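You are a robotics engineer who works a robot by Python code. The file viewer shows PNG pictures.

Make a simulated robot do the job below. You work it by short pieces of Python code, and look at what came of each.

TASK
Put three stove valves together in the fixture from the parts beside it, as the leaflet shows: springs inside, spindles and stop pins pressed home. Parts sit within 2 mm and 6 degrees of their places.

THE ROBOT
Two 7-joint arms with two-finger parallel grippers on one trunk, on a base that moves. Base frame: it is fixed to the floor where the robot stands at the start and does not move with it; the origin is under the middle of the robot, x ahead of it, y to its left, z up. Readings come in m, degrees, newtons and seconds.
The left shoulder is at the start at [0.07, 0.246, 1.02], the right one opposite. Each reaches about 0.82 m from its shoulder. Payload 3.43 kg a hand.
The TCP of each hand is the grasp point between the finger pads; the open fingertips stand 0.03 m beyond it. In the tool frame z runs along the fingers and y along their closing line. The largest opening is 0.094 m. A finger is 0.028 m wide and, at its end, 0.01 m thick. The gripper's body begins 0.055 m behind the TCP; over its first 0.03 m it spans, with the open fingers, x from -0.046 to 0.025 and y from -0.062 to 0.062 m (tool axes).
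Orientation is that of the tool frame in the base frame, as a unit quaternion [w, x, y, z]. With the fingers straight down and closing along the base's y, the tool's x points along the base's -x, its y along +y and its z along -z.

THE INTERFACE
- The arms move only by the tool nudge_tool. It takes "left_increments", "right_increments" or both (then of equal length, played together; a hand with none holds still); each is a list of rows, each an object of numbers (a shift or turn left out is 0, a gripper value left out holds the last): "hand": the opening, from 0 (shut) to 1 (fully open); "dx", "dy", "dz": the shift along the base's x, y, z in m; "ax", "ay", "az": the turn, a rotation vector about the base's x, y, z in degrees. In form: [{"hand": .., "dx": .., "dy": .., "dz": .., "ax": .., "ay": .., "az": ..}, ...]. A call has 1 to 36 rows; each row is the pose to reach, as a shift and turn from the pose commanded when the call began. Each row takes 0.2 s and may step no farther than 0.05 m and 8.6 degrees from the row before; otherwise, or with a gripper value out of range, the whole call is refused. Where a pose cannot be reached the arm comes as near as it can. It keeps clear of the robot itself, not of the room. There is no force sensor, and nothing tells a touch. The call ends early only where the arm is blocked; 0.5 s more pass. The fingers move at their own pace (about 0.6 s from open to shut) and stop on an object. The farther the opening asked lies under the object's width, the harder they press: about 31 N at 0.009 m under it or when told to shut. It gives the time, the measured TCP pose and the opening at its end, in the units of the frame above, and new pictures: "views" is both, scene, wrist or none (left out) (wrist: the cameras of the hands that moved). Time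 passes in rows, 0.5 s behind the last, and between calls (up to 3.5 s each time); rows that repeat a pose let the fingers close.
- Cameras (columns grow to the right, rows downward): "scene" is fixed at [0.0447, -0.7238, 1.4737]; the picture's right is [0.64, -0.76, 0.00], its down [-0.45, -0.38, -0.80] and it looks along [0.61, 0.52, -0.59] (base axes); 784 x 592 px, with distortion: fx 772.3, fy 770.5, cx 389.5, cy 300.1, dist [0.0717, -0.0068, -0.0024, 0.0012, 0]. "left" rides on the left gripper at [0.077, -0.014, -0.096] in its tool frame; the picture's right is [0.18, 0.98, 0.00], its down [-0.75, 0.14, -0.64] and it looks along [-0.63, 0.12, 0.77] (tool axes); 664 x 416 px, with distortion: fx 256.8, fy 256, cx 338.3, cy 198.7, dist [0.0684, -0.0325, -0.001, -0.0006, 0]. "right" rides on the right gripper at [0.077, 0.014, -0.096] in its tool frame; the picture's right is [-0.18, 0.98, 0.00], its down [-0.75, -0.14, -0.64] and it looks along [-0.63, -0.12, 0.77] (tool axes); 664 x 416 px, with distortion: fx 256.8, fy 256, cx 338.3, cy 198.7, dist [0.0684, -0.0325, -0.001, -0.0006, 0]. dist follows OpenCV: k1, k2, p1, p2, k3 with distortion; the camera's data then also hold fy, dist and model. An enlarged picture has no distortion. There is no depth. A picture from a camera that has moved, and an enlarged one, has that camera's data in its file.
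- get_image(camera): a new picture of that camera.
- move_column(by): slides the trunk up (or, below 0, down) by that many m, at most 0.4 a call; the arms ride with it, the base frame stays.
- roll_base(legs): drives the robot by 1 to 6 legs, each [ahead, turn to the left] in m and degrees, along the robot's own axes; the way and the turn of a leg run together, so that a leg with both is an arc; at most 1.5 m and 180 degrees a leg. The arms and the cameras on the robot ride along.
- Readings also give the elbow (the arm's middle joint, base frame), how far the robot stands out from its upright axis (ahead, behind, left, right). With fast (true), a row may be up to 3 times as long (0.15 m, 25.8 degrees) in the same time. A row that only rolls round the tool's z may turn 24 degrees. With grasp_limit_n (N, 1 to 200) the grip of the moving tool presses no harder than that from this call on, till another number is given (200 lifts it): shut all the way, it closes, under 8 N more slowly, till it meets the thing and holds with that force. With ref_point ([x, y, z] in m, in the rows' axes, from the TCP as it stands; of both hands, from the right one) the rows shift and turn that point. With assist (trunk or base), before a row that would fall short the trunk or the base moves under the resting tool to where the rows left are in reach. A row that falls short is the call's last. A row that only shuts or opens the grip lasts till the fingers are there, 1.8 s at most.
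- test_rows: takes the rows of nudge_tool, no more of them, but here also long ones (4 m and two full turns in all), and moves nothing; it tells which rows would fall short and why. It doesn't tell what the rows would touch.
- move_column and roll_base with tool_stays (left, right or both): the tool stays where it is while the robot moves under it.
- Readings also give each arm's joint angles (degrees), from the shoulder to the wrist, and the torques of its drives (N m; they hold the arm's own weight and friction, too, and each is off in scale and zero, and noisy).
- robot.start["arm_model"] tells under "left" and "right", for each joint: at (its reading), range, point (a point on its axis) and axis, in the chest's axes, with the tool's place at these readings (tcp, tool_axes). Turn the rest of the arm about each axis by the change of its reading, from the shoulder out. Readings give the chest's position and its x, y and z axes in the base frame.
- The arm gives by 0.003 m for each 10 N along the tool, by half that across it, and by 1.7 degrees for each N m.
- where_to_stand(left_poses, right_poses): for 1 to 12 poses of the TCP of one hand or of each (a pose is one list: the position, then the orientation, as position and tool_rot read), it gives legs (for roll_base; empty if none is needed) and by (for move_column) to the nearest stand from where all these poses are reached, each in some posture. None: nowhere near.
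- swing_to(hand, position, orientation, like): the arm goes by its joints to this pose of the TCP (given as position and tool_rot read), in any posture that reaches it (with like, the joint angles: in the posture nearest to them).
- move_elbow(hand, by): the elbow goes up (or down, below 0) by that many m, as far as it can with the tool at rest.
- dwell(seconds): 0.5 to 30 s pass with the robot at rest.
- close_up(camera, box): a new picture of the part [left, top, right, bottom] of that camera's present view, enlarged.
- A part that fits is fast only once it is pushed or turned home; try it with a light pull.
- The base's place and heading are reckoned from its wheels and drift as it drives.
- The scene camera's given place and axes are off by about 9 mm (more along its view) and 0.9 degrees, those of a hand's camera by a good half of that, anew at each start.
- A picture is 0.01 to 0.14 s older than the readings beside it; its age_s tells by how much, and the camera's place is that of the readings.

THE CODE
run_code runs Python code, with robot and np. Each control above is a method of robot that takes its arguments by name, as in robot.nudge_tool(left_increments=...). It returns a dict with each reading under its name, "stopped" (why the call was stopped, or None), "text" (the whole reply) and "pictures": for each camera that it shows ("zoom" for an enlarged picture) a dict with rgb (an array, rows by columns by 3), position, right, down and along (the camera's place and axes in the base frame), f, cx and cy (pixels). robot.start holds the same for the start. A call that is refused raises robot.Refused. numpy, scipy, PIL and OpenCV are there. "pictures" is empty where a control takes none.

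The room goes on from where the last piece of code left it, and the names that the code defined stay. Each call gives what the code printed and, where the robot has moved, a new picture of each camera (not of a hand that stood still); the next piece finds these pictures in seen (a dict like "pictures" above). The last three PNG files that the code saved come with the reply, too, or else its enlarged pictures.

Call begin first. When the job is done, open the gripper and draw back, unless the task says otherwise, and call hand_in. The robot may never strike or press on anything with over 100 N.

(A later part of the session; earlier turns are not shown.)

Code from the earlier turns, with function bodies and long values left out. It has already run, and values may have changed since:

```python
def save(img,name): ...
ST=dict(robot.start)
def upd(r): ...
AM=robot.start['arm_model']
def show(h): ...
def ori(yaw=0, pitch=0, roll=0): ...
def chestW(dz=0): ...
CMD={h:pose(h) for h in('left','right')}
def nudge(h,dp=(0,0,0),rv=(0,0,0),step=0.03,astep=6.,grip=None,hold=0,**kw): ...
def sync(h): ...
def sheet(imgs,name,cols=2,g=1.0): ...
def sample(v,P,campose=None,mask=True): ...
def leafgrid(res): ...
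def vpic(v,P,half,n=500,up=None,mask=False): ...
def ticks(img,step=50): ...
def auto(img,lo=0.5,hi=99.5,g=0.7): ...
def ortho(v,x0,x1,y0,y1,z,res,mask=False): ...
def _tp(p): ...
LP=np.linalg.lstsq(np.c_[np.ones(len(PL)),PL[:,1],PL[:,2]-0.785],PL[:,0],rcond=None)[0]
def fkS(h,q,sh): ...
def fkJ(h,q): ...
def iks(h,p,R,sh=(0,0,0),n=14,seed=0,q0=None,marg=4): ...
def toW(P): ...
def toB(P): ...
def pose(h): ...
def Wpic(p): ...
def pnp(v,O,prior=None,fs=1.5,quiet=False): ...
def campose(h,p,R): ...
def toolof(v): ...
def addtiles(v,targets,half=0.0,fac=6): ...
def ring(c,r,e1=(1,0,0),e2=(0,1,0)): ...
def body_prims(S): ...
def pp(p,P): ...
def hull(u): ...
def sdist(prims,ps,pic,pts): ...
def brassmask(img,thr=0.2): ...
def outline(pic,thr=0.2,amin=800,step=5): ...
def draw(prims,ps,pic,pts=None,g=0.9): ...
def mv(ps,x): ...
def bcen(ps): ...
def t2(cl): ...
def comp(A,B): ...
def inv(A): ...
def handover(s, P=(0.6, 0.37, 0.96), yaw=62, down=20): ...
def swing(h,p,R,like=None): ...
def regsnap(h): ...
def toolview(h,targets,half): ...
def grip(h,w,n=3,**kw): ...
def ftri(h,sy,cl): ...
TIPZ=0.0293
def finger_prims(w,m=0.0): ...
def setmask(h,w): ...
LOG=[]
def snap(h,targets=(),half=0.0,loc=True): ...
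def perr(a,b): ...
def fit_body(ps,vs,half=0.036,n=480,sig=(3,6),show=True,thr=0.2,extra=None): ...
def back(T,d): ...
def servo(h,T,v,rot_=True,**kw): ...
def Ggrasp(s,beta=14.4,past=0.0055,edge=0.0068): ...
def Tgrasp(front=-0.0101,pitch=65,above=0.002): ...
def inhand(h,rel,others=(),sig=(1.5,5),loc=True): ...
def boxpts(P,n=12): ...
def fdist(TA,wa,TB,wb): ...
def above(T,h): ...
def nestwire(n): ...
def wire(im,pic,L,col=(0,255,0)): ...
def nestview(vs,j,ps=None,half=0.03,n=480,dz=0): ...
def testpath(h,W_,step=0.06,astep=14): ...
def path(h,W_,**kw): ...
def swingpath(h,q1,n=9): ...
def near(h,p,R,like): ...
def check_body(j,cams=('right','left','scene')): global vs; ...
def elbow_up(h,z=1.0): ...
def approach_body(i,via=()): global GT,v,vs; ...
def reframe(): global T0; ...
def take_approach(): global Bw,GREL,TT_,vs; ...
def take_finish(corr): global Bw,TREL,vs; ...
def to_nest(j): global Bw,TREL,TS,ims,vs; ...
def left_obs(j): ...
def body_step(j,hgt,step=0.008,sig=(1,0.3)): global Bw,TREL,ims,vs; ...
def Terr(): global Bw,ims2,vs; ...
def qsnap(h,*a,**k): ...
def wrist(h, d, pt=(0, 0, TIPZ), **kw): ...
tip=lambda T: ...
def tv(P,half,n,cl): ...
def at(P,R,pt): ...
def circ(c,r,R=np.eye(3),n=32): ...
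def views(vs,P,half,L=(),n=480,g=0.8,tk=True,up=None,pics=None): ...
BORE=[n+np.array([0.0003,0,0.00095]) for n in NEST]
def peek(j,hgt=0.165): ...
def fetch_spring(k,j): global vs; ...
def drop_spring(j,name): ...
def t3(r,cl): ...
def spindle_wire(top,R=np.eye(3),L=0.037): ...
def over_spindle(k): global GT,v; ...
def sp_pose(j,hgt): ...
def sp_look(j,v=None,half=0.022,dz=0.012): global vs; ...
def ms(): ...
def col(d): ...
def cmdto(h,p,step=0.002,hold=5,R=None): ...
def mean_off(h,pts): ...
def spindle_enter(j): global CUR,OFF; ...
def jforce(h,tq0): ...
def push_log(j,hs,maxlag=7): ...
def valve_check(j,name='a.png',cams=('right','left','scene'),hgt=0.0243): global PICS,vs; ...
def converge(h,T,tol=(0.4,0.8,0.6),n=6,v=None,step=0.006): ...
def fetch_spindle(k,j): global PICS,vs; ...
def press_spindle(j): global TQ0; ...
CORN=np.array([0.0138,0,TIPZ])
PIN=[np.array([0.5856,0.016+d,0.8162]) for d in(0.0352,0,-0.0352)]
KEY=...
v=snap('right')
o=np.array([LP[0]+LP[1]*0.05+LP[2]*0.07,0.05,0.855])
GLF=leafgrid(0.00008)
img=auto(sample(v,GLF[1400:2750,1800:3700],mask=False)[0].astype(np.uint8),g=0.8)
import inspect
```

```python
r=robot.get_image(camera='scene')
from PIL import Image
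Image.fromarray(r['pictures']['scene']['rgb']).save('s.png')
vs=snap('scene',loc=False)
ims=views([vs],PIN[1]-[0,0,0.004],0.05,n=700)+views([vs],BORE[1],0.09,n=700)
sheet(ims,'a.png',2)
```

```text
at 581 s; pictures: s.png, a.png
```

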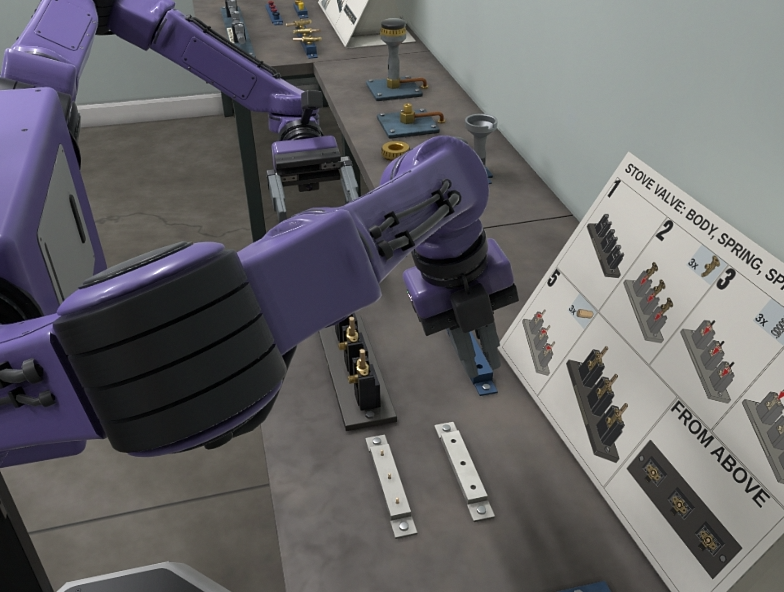

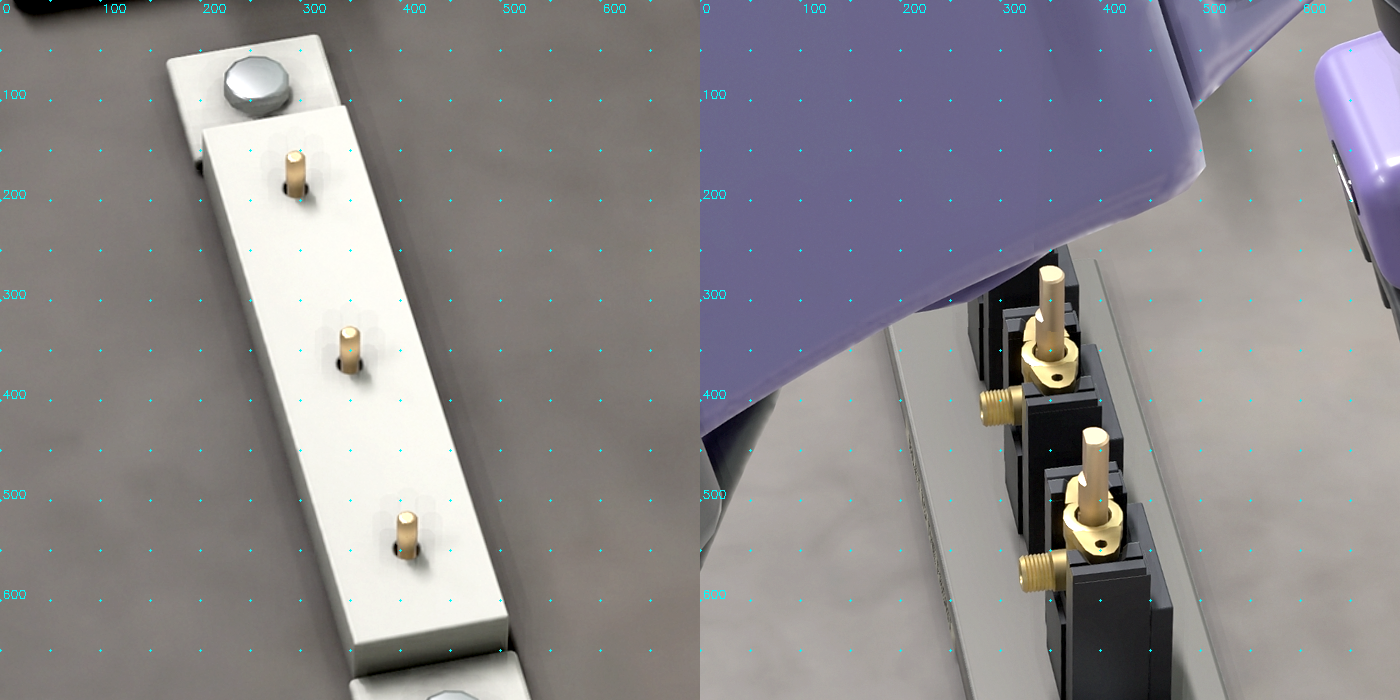

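```python
print(toW(ST['left_elbow']),toW(ST['right_elbow']))
r=upd(robot.roll_base(legs=[[-0.12,0]]));print(r['text'][:1500])
sync('left');sync('right');show('left');show('right');print(chestW())
LOG.clear()
for h in('right','left'):
    v=regsnap(h);LOG.append((h,toolof(v),v['tool'],v['cmd']))
```

```text
[0.3099 0.7112 1.1663] [ 0.4188 -0.2232  1.2214]
clock: 582.8
left_position: [0.6423, 0.0763, 0.9319]
left_tool_rot: [-0.526, -0.361, 0.723, -0.264]
left_width: 0.0943
left_joint angles: [158.9, 69.2, -5.5, 111.7, 25.8, -72.1, 82.4]
left_joint torques: [8.69, -10.77, 7.37, -1.74, 0.68, -0.09, -0.09]
left_elbow: [0.5828, 0.4536, 1.1652]
right_position: [0.4674, -0.3146, 0.971]
right_tool_rot: [0.118, 0.887, 0.443, 0.059]
right_width: 0.0137
right_joint angles: [131.1, 39.7, 54.5, 108.5, 81.8, 79.3, -54.0]
right_joint torques: [13.32, -2.07, 7.34, -3.33, -0.31, -0.36, -0.02]
right_elbow: [0.1087, -0.3559, 1.2246]
trunk travel left (down, up): [-0.661, 0.179]
robot x, y, heading: [0.1553, 0.1317, -38.2]
stands out: [0.549, 0.272, 0.591, 0.489]
chest position: [0.1575, 0.1289, 1.0815]
chest axes: [[0.7862, -0.6179, 0.0014], [0.6179, 0.7862, -0.0001], [-0.001, 0.0009, 1.0]]
left p [0.4663 0.4475 0.9312] x [-0.    -0.307  0.952] y [-1.    -0.005 -0.002] z [ 0.005 -0.952 -0.307] w 0.0943 q [158.9, 69.2, -5.5, 111.7, 25.8, -72.1, 82.4]
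right p [0.5628 0.0303 0.9703] x [-0.004  1.     0.   ] y [0.965 0.003 0.261] z [ 0.261  0.001 -0.965] w 0.0137 q [131.1, 39.7, 54.5, 108.5, 81.8, 79.3, -54.0]
(array([0.048 , 0.1968, 1.0808]), array([[ 0.9998,  0.0181, -0.0013],
       [-0.0181,  0.9998,  0.0001],
       [ 0.0014, -0.0001,  1.    ]]))
  pnp right shift [-2.35 -0.19  0.28] [ 0.01  0.03 -0.01] [(37, 0.03), (117, 0.195)]
  pnp right shift [ 0.    0.05 -0.  ] [-0.01  0.   -0.  ] [(35, 0.013), (130, 0.276)]
right [-2.4198 -0.1497  0.2693] [ 0.0001  0.0356 -0.0131]
  pnp left shift [-1.88  0.85 -0.14] [-0.    0.08 -0.09] [(1, 0.09), (147, 0.276)]
  pnp left shift [-0.21 -0.2   0.26] [0.03 0.01 0.03] [(2, 0.06), (154, 0.269)]
left [-2.3214  0.7046  0.1098] [ 0.0255  0.0928 -0.0597]
at 583 s; pictures: scene, right, left, 3829_zoom.png, 3830_zoom.png, 3831_zoom.png
```

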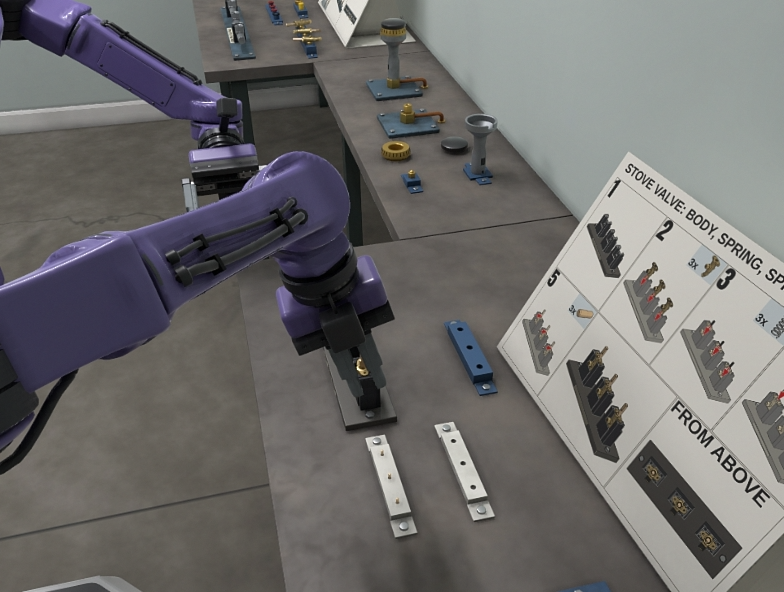

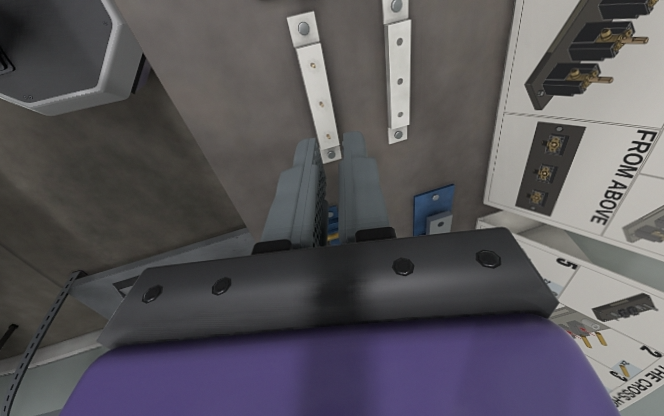

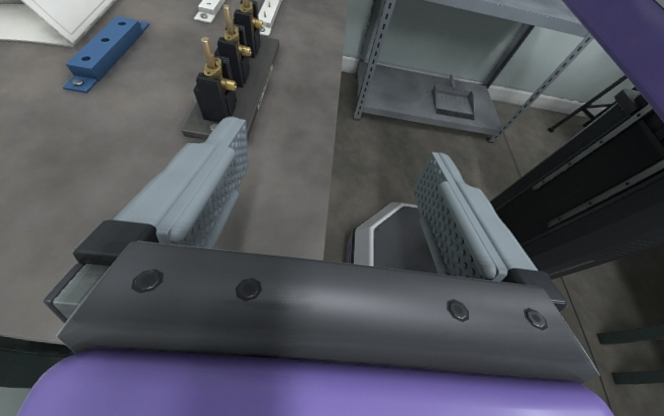

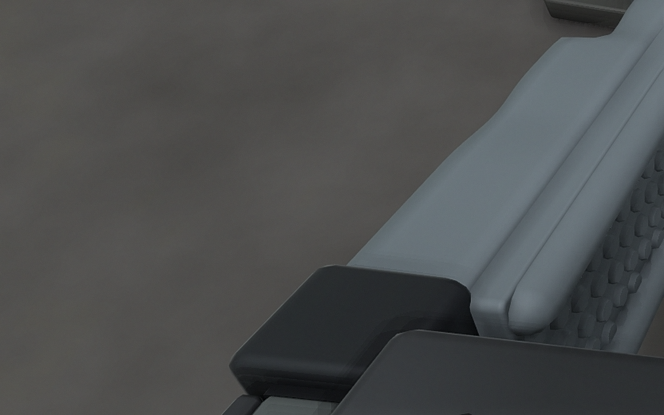

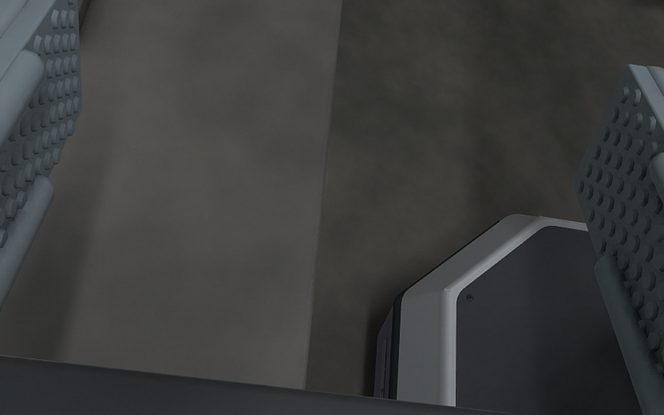

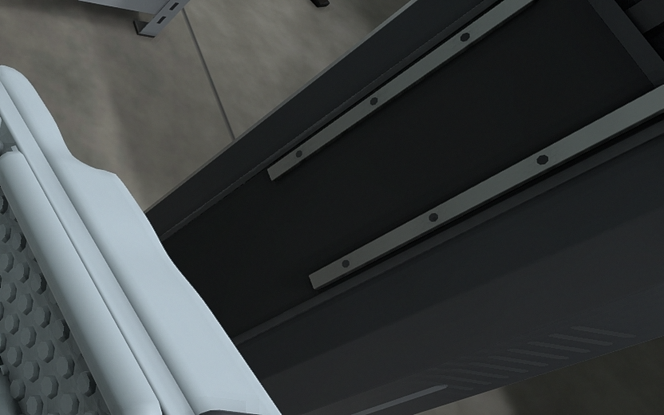

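```python
reframe()
for h in('right','left'):
    v=snap(h)
print([( (l[1][0]-l[2][0])*1000).round(2) for l in LOG])
T=toolof(qsnap('right'))
ok=path('right',[([0.58,-0.18,1.02],ori(0,15,90))]);show('right')
r=robot.get_image(camera='right');Image.fromarray(r['pictures']['right']['rgb']).resize((1328,832)).save('a.png')
```

```text
offset [-2.3706  0.2774  0.1896] [0.0492 0.4271 0.0797] 2
  pnp right shift [-0.02 -0.41  0.04] [-0.    0.03 -0.01] [(34, 0.016), (130, 0.235)]
  pnp left shift [ 0.28  0.29 -0.2 ] [ 0.02  0.08 -0.05] [(2, 0.053), (154, 0.276)]
[array([-0.09, -0.42,  0.04]), array([ 0.07,  0.33, -0.21])]
right p [ 0.5813 -0.1798  1.0183] x [-0.003  1.    -0.002] y [0.965 0.004 0.261] z [ 0.261 -0.001 -0.965] w 0.0137 q [144.3, 61.6, 42.1, 98.1, 79.6, 90.4, -91.1]
at 585 s; pictures: scene, right, a.png
```

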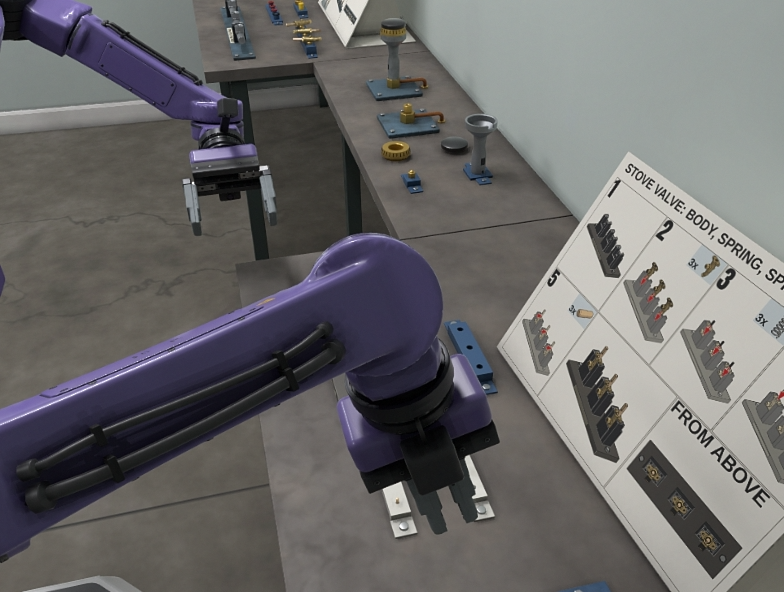

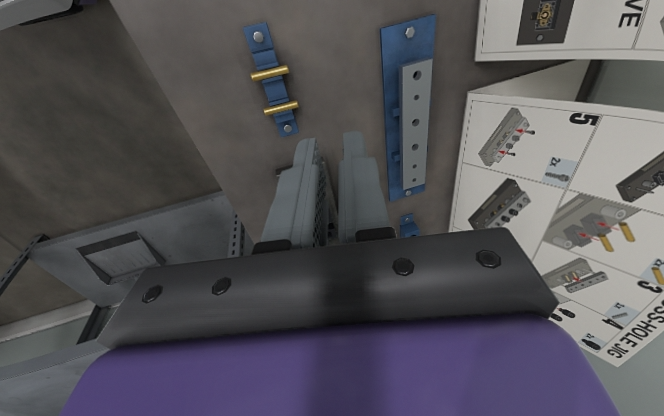

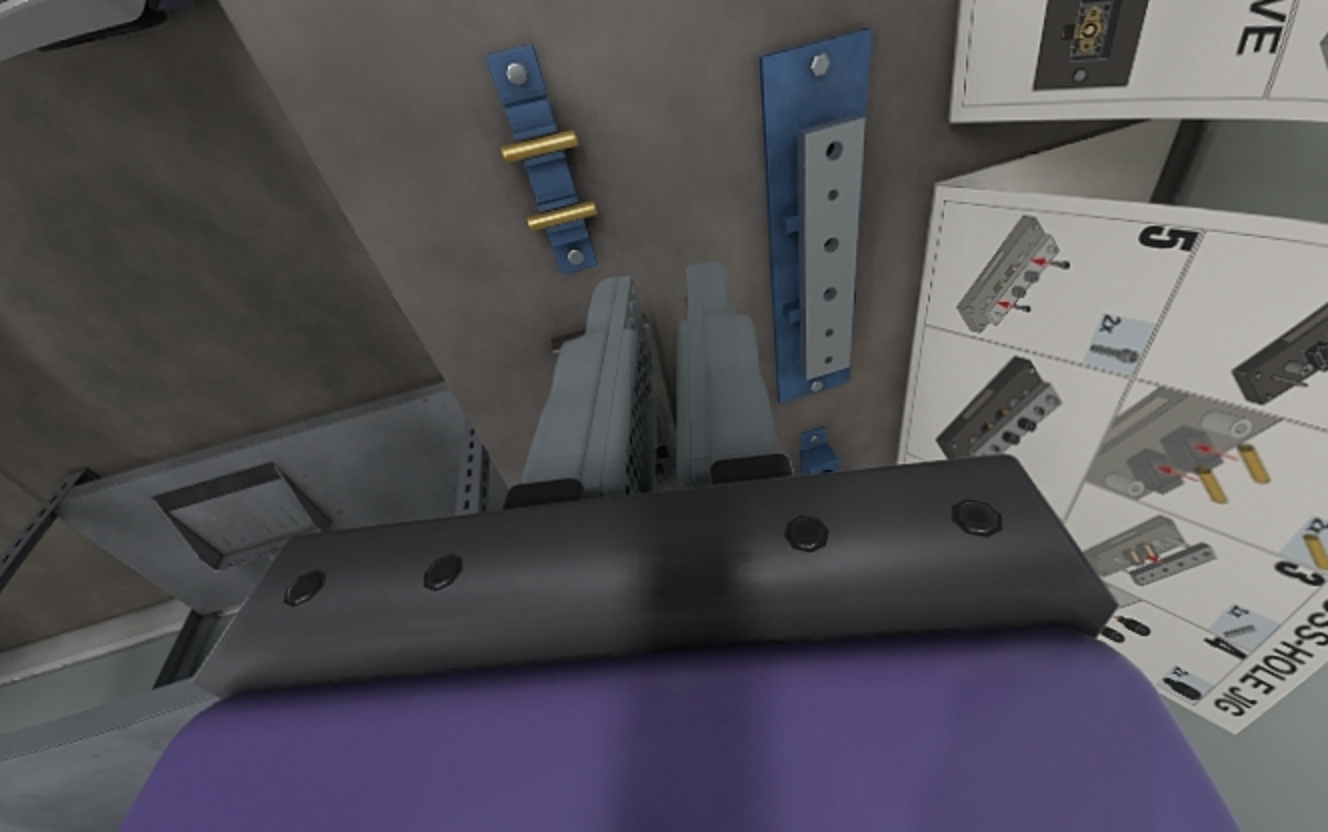

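```python
print(CORN,TIPZ)
RP=ori(0,45,0);RI=ori(0,45,180)
Tp=at(PIN[0]+[0,0,0.05],RP,CORN)
print(Tp)
print(testpath('right',[([0.58,-0.05,0.99],ori(0,30,45)),(Tp[0]+[0,0,0.06],RP),Tp,above(Tp,-0.056)]))
for s in iks('right',Tp[0]-[0,0,0.056],RP)[:5]: print(np.round(s[0]),s[1].round(),s[2].round(2))
for j in range(3):
    Ti=at(BORE[j]+[-0.0052,0,0.0017],RI,CORN)
    for s in iks('right',*Ti)[:3]: print(j,np.round(s[0]),s[1].round(),s[2].round(2))
print(AM['right']['range'])
```

```text
[0.0138 0.     0.0293] 0.0293
(array([0.5746, 0.0512, 0.8967]), array([[-0.7071,  0.    ,  0.7071],
       [ 0.    ,  1.    ,  0.    ],
       [-0.7071,  0.    , -0.7071]]))
('every row is in reach', 10)
23.0 [  77.   49.   85.  121. -126.  -85.  108.] [ 0.31 -0.25  1.03]
23.0 [ 104.   42.   56.  121. -124.  -73.  120.] [ 0.34 -0.23  1.12]
23.0 [ 107.   41.   53.  121. -123.  -71.  121.] [ 0.34 -0.23  1.13]
23.0 [  90.   47.   71.  121. -124.  -80.  113.] [ 0.32 -0.25  1.07]
23.0 [  96.   46.   65.  121. -124.  -77.  116.] [ 0.33 -0.24  1.09]
0 29.0 [  79.    6.   88.   99. -111. -110.  -52.] [ 0.4  -0.06  1.02]
0 29.0 [ 81.   6.  86.  99.   1. 108.  59.] [ 0.4  -0.06  1.03]
0 29.0 [  83.    6.   85.   99. -109. -107.  -51.] [ 0.4  -0.06  1.04]
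1 34.0 [  86.   19.   82.  110. -110. -103.  -52.] [ 0.39 -0.12  1.06]
1 34.0 [  82.   19.   85.  110. -111. -106.  -53.] [ 0.39 -0.12  1.04]
1 34.0 [ 101.   15.   69.  110. -105.  -91.  -47.] [ 0.39 -0.1   1.12]
2 25.0 [  85.   32.   82.  119. -113. -100.  -56.] [ 0.37 -0.18  1.06]
2 25.0 [  89.   31.   78.  119. -112.  -97.  -55.] [ 0.37 -0.18  1.07]
2 25.0 [ 107.   26.   63.  119. -110.  -85.  -49.] [ 0.37 -0.16  1.14]
[[-66.0, 170.0], [-23.0, 147.0], [-147.0, 147.0], [2.0, 144.0], [-164.0, 164.0], [-164.0, 164.0], [-172.0, 172.0]]
at 585 s; pictures: scene
```

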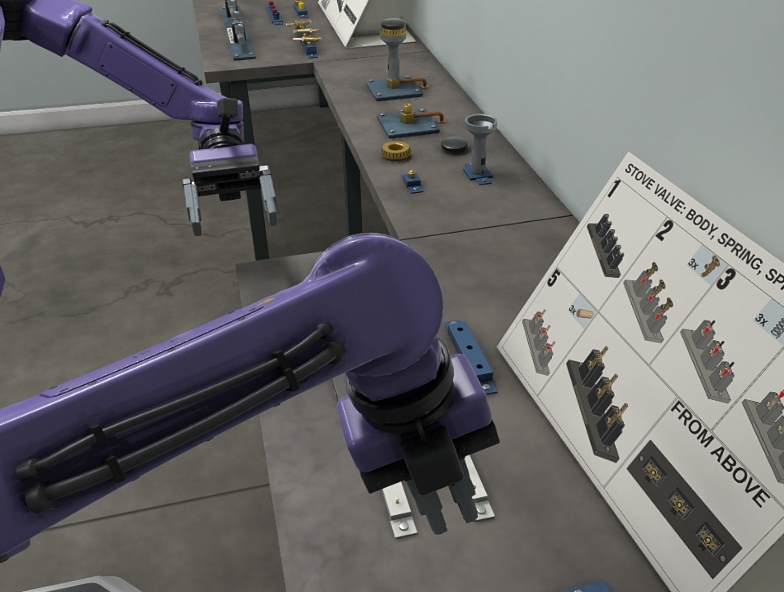

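```python
Tp=at(PIN[1]+[0,0,0.03],RP,CORN)
ok=path('right',[([0.58,-0.05,0.99],ori(0,30,45)),(Tp[0]+[0,0,0.06],RP),Tp]);show('right');print(toW(ST['right_elbow']))
v=snap('right');print(perr(toolof(v),CMD['right']))
vs=snap('scene',loc=False)
def pinwire(top,L=0.0069,r=0.00145,ax=np.array([0,0,-1.])):
    ax=np.array(ax,float);ax/=np.linalg.norm(ax);a=np.cross(ax,[0,1,0.]);a/=np.linalg.norm(a);R=np.c_[a,np.cross(ax,a),ax]
    return [circ(top,r,R),circ(top+ax*L,r,R)]
ims=[]
for k in range(3): ims+=views([v],PIN[k]-[0,0,0.003],0.008,pinwire(PIN[k]),n=480)
for k in range(3): ims+=views([vs],PIN[k]-[0,0,0.003],0.008,pinwire(PIN[k]),n=480)
sheet(ims,'a.png',3)
```

```text
right p [0.5753 0.015  0.8758] x [-0.703 -0.004 -0.712] y [-0.002  1.    -0.004] z [ 0.712 -0.001 -0.703] w 0.0137 q [127.2, 39.9, 37.4, 125.2, 26.7, 59.2, -90.7]
[ 0.3106 -0.2297  1.205 ]
  pnp right shift [0.2  0.67 0.89] [-0.01  0.06 -0.05] [(32, 0.019), (65, 0.327)]
(array([ 1.09, -0.91,  0.45]), array([-0.18, -0.24,  0.05]))
at 590 s; pictures: scene, right, a.png
```

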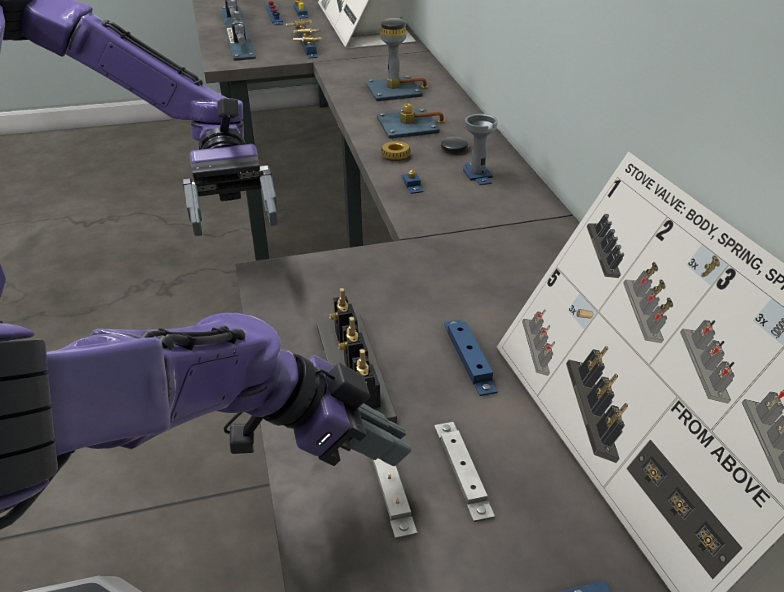

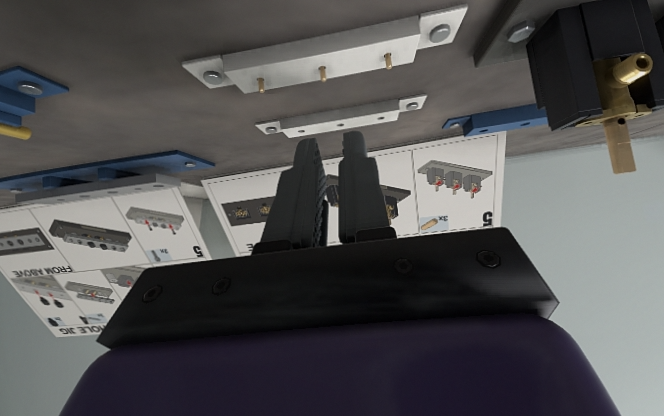

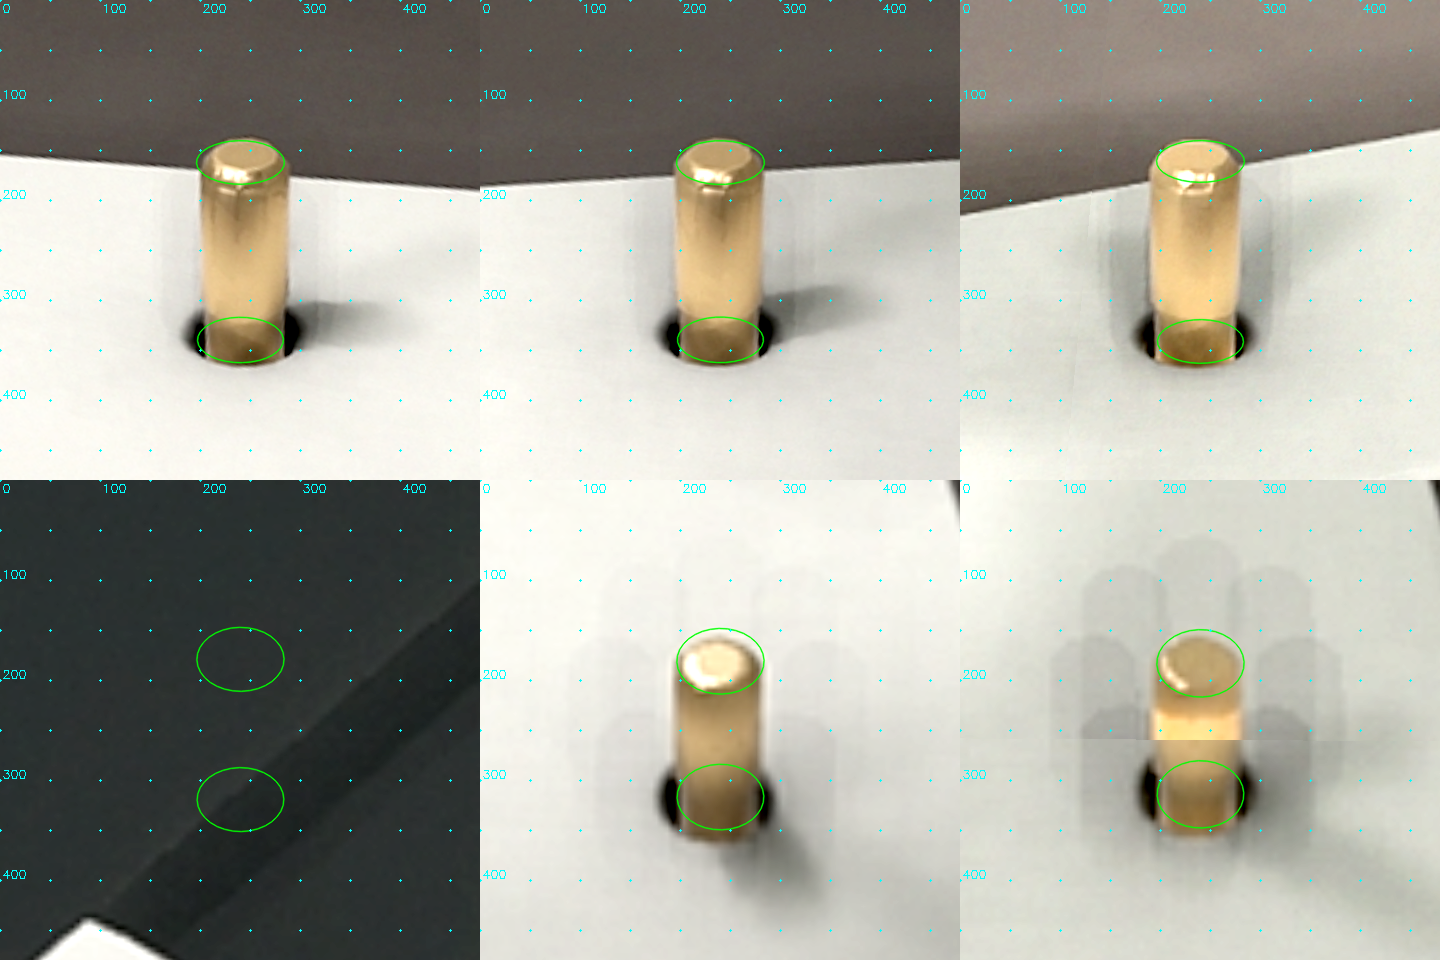

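```python
nudge('right',(-0.05,0,0.03),grip=0.06/0.094)
FV={}
def holewire(j,c=None,r=0.0015):
    c=BORE[j]+[-0.0037,0,0.0017] if c is None else c
    Rx=np.array([[0,0,1.],[1,0,0],[0,1,0]])
    return [circ(c,r,Rx),circ(BORE[j],0.0071),circ(BORE[j]+[0,0,0.0246],0.0037)]
ims=[]
for j in (2,1,0):
    T=at(BORE[j]+[-0.05,-0.014,0.012],RP,CORN)
    if not path('right',[T]): break
    show('right')
    v=snap('right');FV[j]=v
    ims+=views([v],BORE[j]+[-0.0037,0,0.002],0.009,holewire(j),n=600)
for j in (2,1,0):
    if j in FV: ims+=views([FV[j]],BORE[j]+[-0.0037,0,0.0],0.03,holewire(j),n=600) if j==0 else [ticks(auto(vpic(FV[j],BORE[j],0.03,600)['rgb']))]
sheet(ims,'a.png',3)
```

```text
right p [0.5253 0.133  0.9033] x [-0.703 -0.003 -0.711] y [-0.     1.    -0.003] z [ 0.711 -0.002 -0.703] w 0.0599 q [126.5, 21.4, 51.6, 126.7, 34.4, 74.5, -85.1]
  pnp right shift [-0.56  0.38  0.92] [-0.08  0.08 -0.06] [(43, 0.019), (92, 0.339)]
right p [0.5247 0.199  0.9041] x [-0.703 -0.003 -0.711] y [-0.     1.    -0.003] z [ 0.711 -0.002 -0.703] w 0.0599 q [123.5, 9.5, 57.0, 117.8, 39.2, 77.5, -84.8]
  pnp right shift [-0.39  0.63 -0.01] [-0.02  0.05 -0.08] [(34, 0.02), (123, 0.306)]
right p [0.5257 0.2624 0.9027] x [-0.704 -0.004 -0.711] y [ 0.     1.    -0.005] z [ 0.711 -0.004 -0.704] w 0.0599 q [120.7, -1.6, 60.6, 106.7, 43.2, 79.7, -86.6]
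  pnp right shift [-0.52 -0.29  0.79] [ 0.04  0.02 -0.01] [(21, 0.016), (130, 0.307)]
at 595 s; pictures: scene, right, a.png
```

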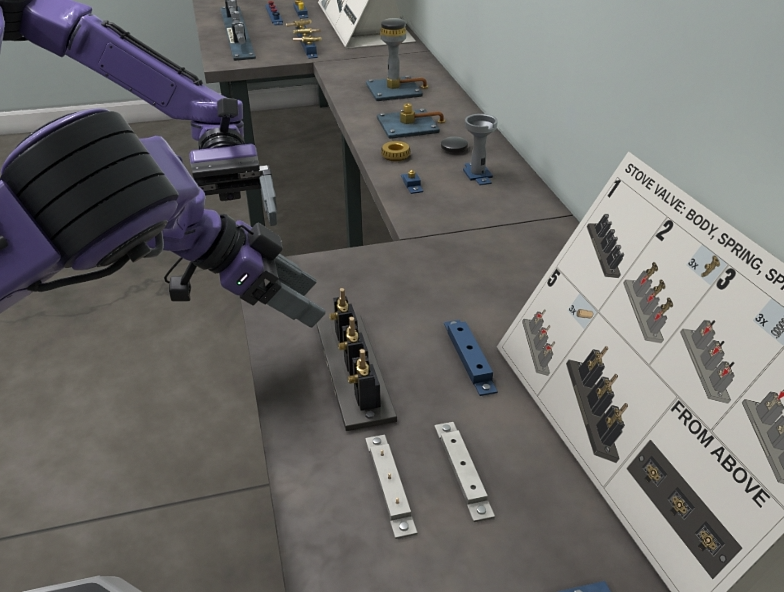

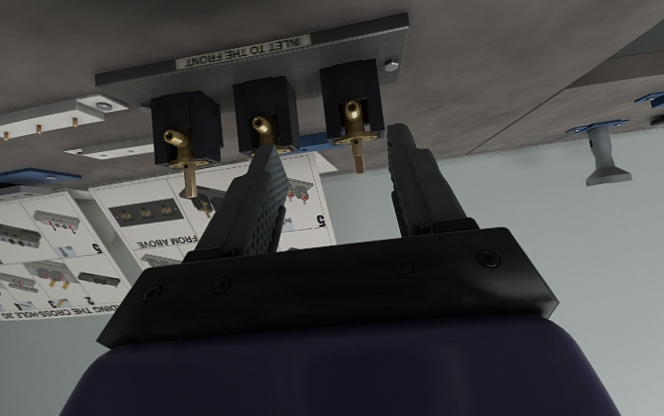

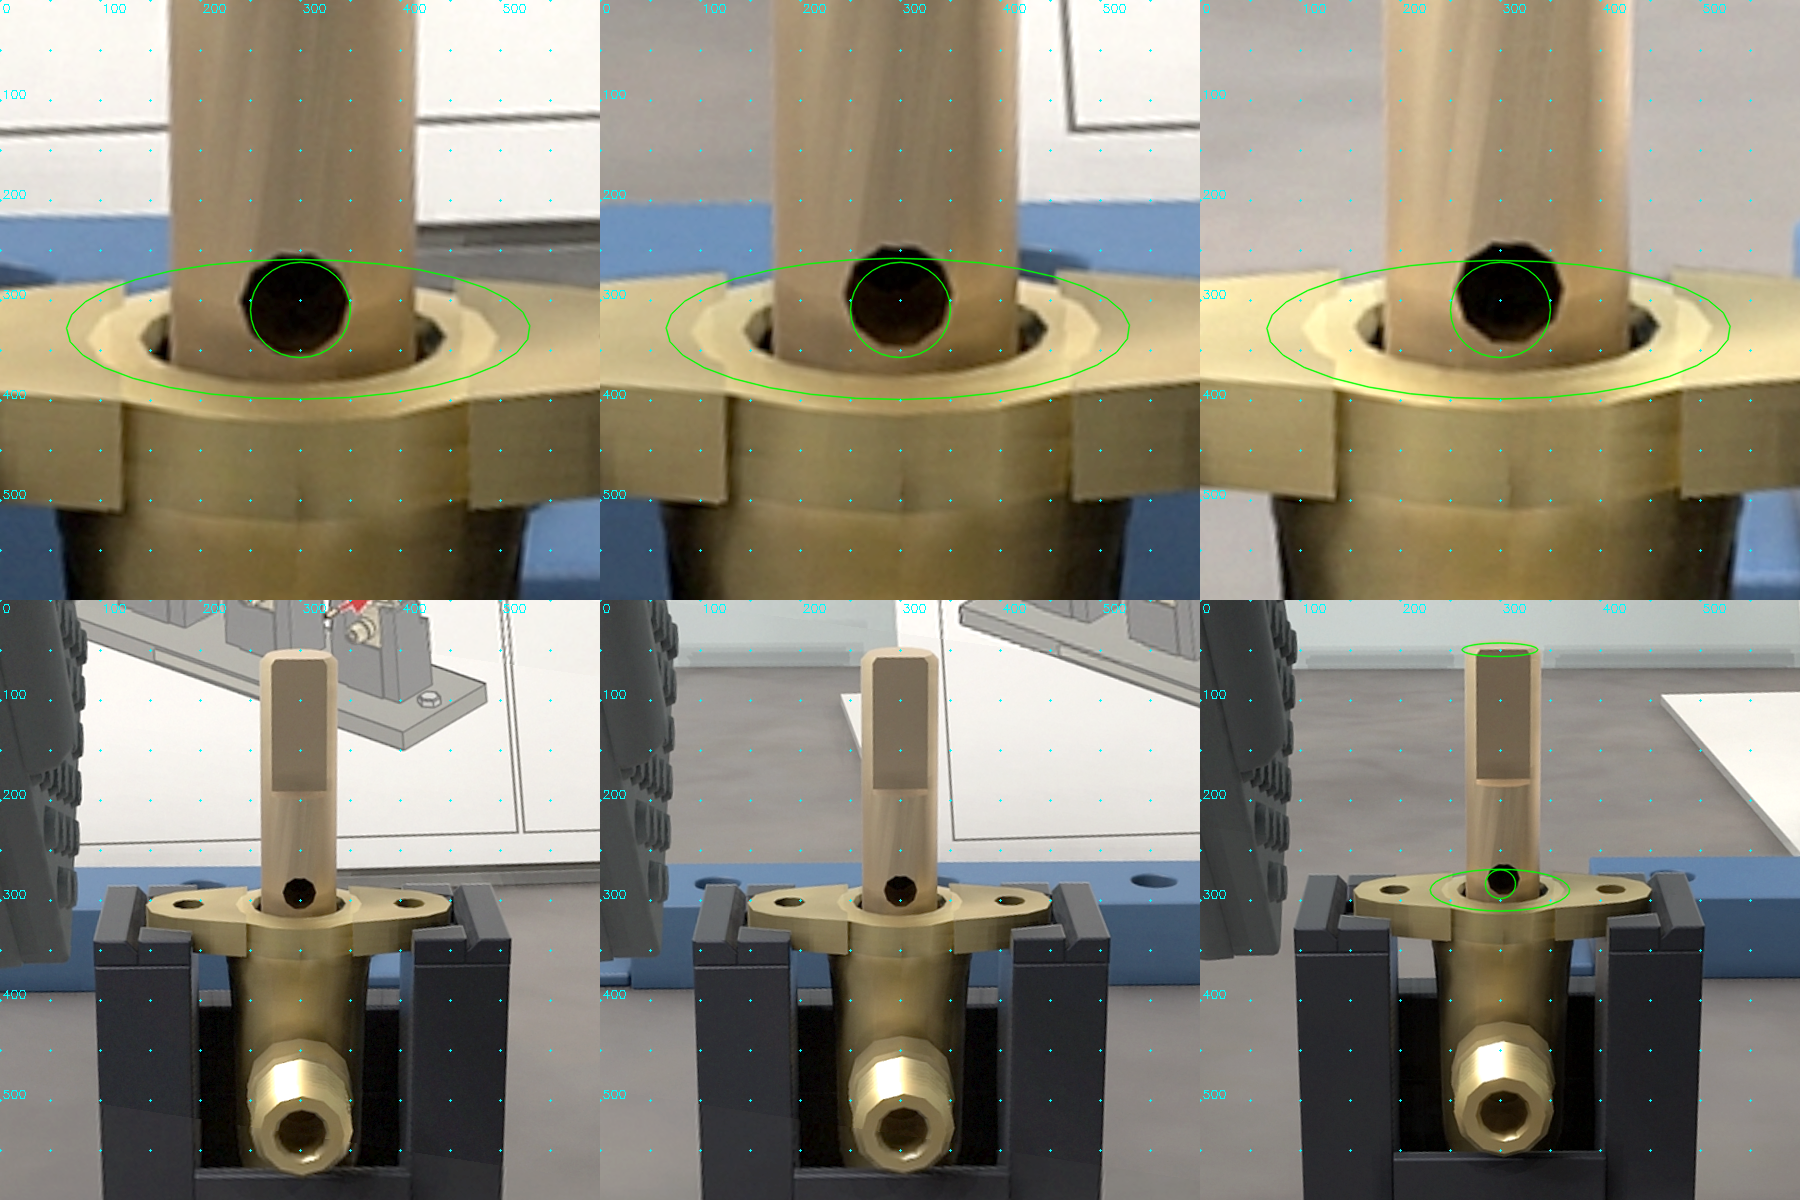

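```python
HOLE={2:BORE[2]+[-0.0037-0.0007,0.00018,0.0021],1:BORE[1]+[-0.0037,0.00006,0.0021],0:BORE[0]+[-0.0037+0.00025,-0.00027,0.0021]}
def pickpose(k,z=0.8110): return at([PIN[k][0]-0.0003,PIN[k][1]-0.0002,z],RP,CORN)
k=0
T=pickpose(k)
ok=path('right',[(T[0]+[-0.05,0,0.06],RP)]);assert ok
ok=path('right',[above(T,0.03),above(T,0.012)],grip=0.012/0.094);show('right')
v=converge('right',above(T,0.012),tol=(0.8,0.8,1.0))
ims=views([v],PIN[k]+[0,0,0.002],0.016,pinwire(PIN[k]),n=600)
vs=snap('scene',loc=False);ims+=views([vs],PIN[k]+[0,0,0.002],0.016,pinwire(PIN[k]),n=600)
sheet(ims,'a.png',2)
```

```text
right p [0.5755 0.0515 0.8527] x [-0.706 -0.004 -0.708] y [-0.001  1.    -0.005] z [ 0.708 -0.003 -0.706] w 0.0119 q [121.4, 32.2, 40.5, 122.1, 24.3, 62.6, -85.5]
  err [ 0.74 -0.47 -0.56] [-0.28 -0.06 -0.05]
at 599 s; pictures: scene, right, a.png
```

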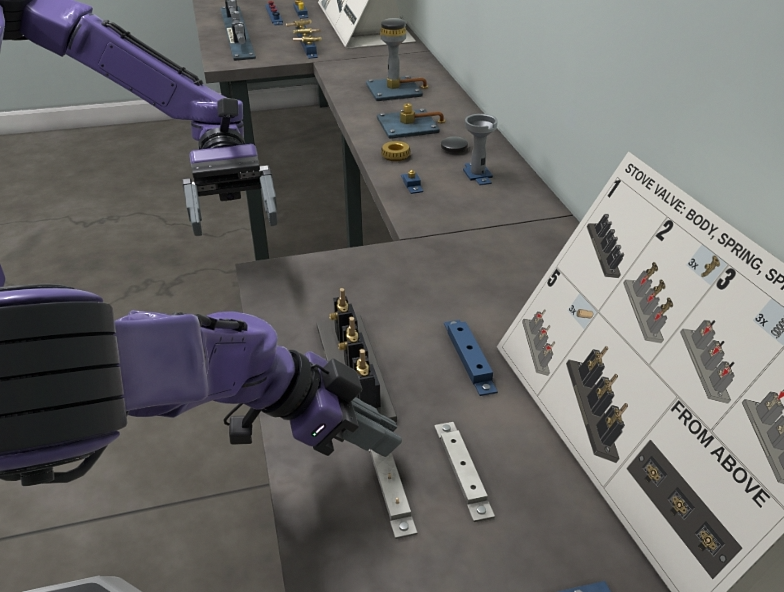

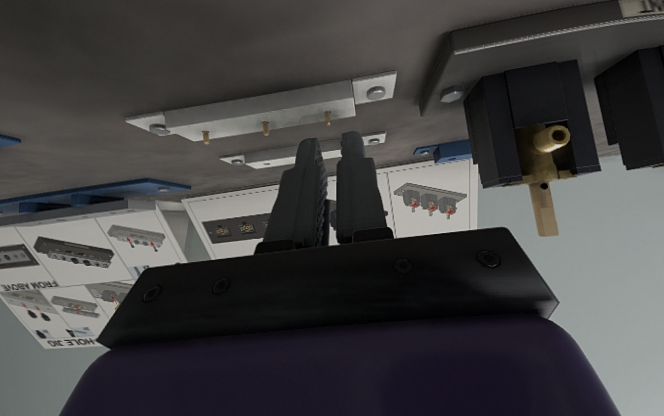

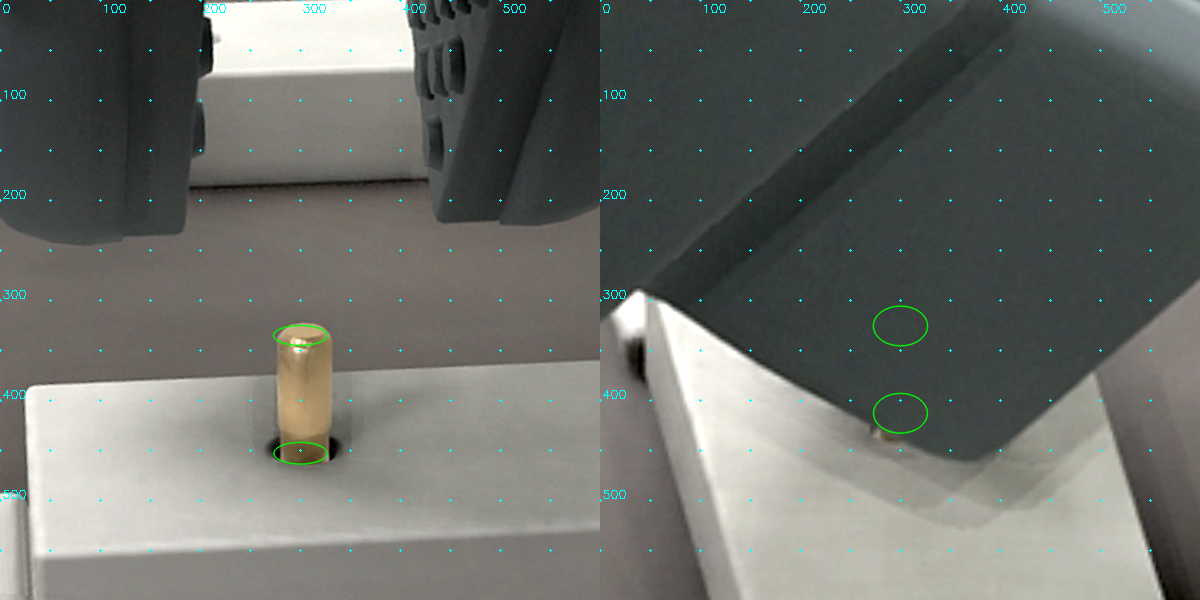

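```python
PIN[0]=PIN[0]+np.array([0,-0.00015,0]) 
T=pickpose(0)
A=toolof(v);off=A[0]-CMD['right'][0]
cmdto('right',T[0]-off+[0,0,0.0015],step=0.004)
v=converge('right',T,tol=(0.4,0.5,0.45))
ims=views([v],PIN[k]+[0,0,-0.002],0.012,pinwire(PIN[k]),n=700)
A=toolof(v);print('corner',A[0]+A[1]@CORN)
sheet(ims,'a.png',1)
```

```text
err [0.45 0.91 1.45] [-0.24 -0.06 -0.08]
  err [0.03 0.05 0.12] [-0.24 -0.1  -0.09]
corner [0.5854 0.0508 0.8111]
at 602 s; pictures: scene, right, a.png
```

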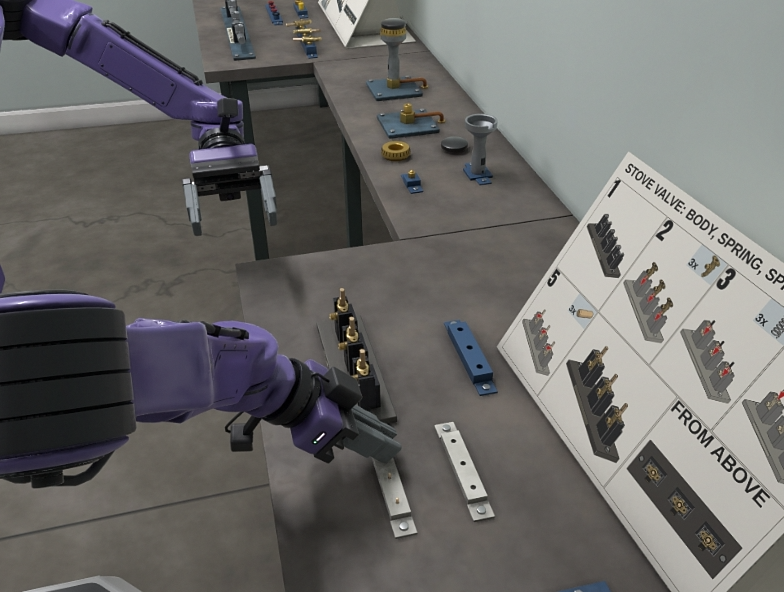

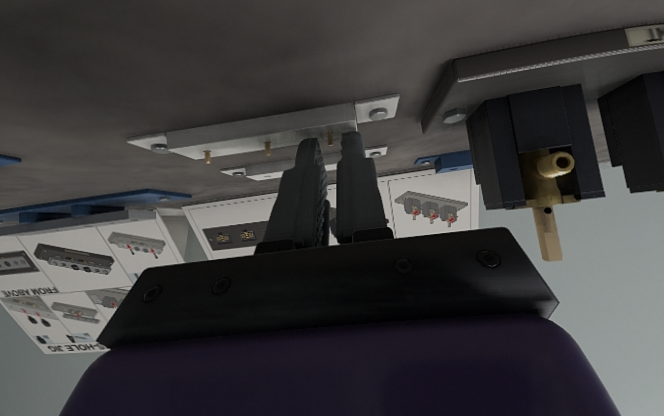

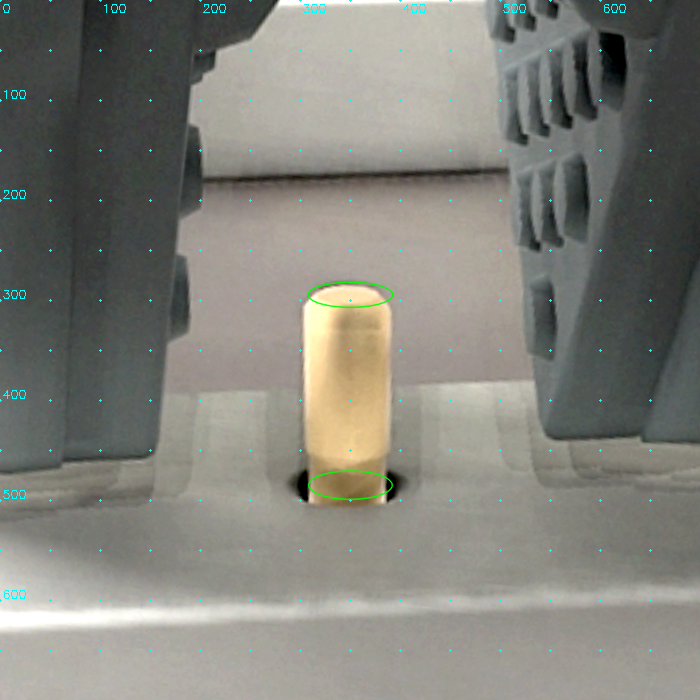

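```python
A0=toolof(v)
print(grip('right',0.0,n=5,grasp_limit_n=200))
v1=qsnap('right');A1=toolof(v1);print(perr(A1,A0))
ims=views([v1],PIN[k]+[0,0,-0.002],0.012,pinwire(PIN[k]),n=600)
nudge('right',(0,0,0.012),step=0.002,hold=3);show('right')
v2=qsnap('right');A2=toolof(v2)
PT=A1[1].T@(PIN[k]-A1[0]);PD=A1[1].T@np.array([0,0,-1.]);print(PT,PD)
top=A2[0]+A2[1]@PT
ims+=views([v2],top+[0,0,-0.006],0.012,pinwire(top,0.010),n=600)
sheet(ims,'a.png',2)
```

```text
0.0018
(array([-0.  ,  0.21,  0.1 ]), array([-0.03, -0.  , -0.03]))
right p [0.5743 0.0507 0.8528] x [-0.707 -0.003 -0.707] y [ 0.002  1.    -0.006] z [ 0.707 -0.006 -0.707] w 0.0018 q [121.7, 32.1, 40.3, 122.3, 24.4, 62.5, -85.2]
[0.0101 0.0001 0.026 ] [0.7084 0.0048 0.7058]
at 605 s; pictures: scene, right, a.png
```

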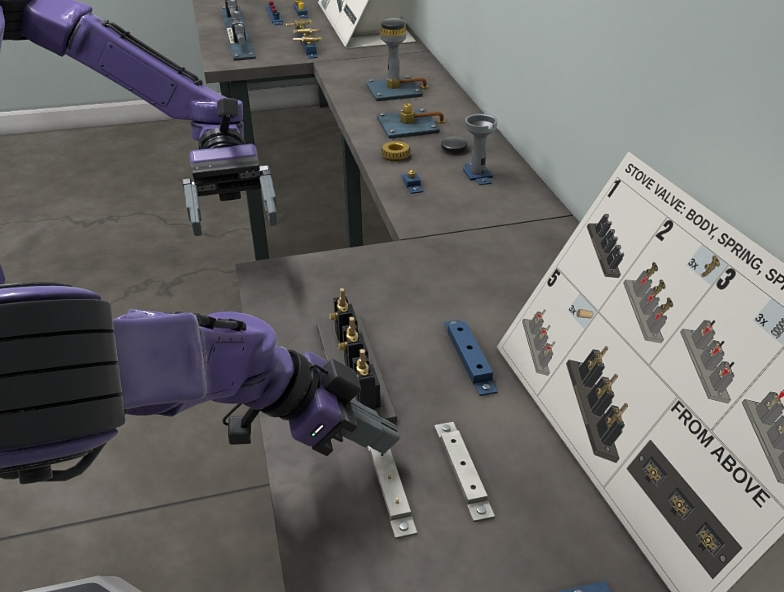

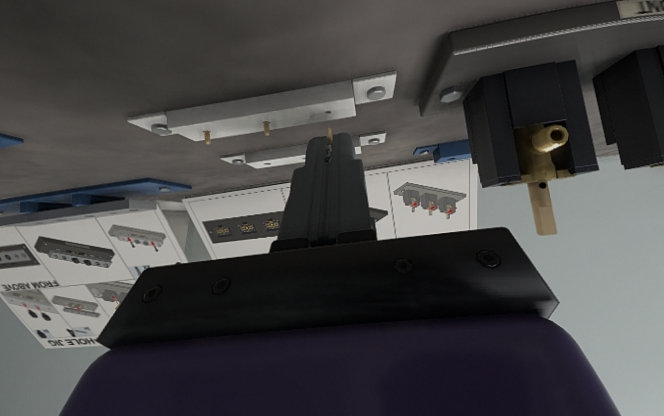

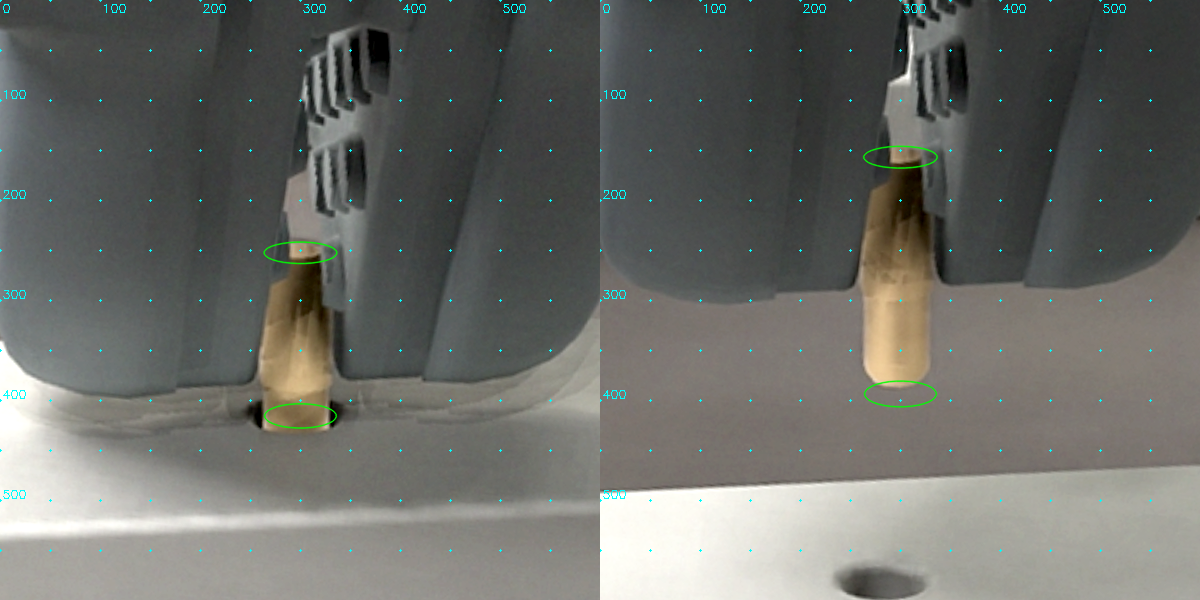

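```python
PL=0.0094
PTIP=PT+PD*PL
def inspose(j,d,dy=0,dz=0): return at(HOLE[j]+[-d,dy,dz],RI,PTIP)
p0=np.array([0.53,0.06,0.92])
T=inspose(0,0.015)
W_=[(p0,RP),(p0,ori(0,45,90)),(p0,RI),(T[0]+[-0.03,0,0.04],RI)]
print(testpath('right',W_+[T]))
ok=path('right',W_);show('right');print(toW(ST['right_elbow']))
print(testpath('left',[([0.575,0.446,0.915],ori(-87,78,180))]))
```

```text
('every row is in reach', 21)
   right off command by [ 0.7945  1.4104 -3.9151] [-0.3519 -0.0232 -0.121 ]
right p [0.5016 0.2755 0.9148] x [0.706 0.    0.708] y [ 0.004 -1.    -0.003] z [ 0.708  0.005 -0.706] w 0.0018 q [94.1, 5.5, 82.0, 108.1, 11.1, 111.7, 67.5]
[ 0.4014 -0.053   1.1021]
('every row is in reach', 2)
at 616 s; pictures: scene, right
```

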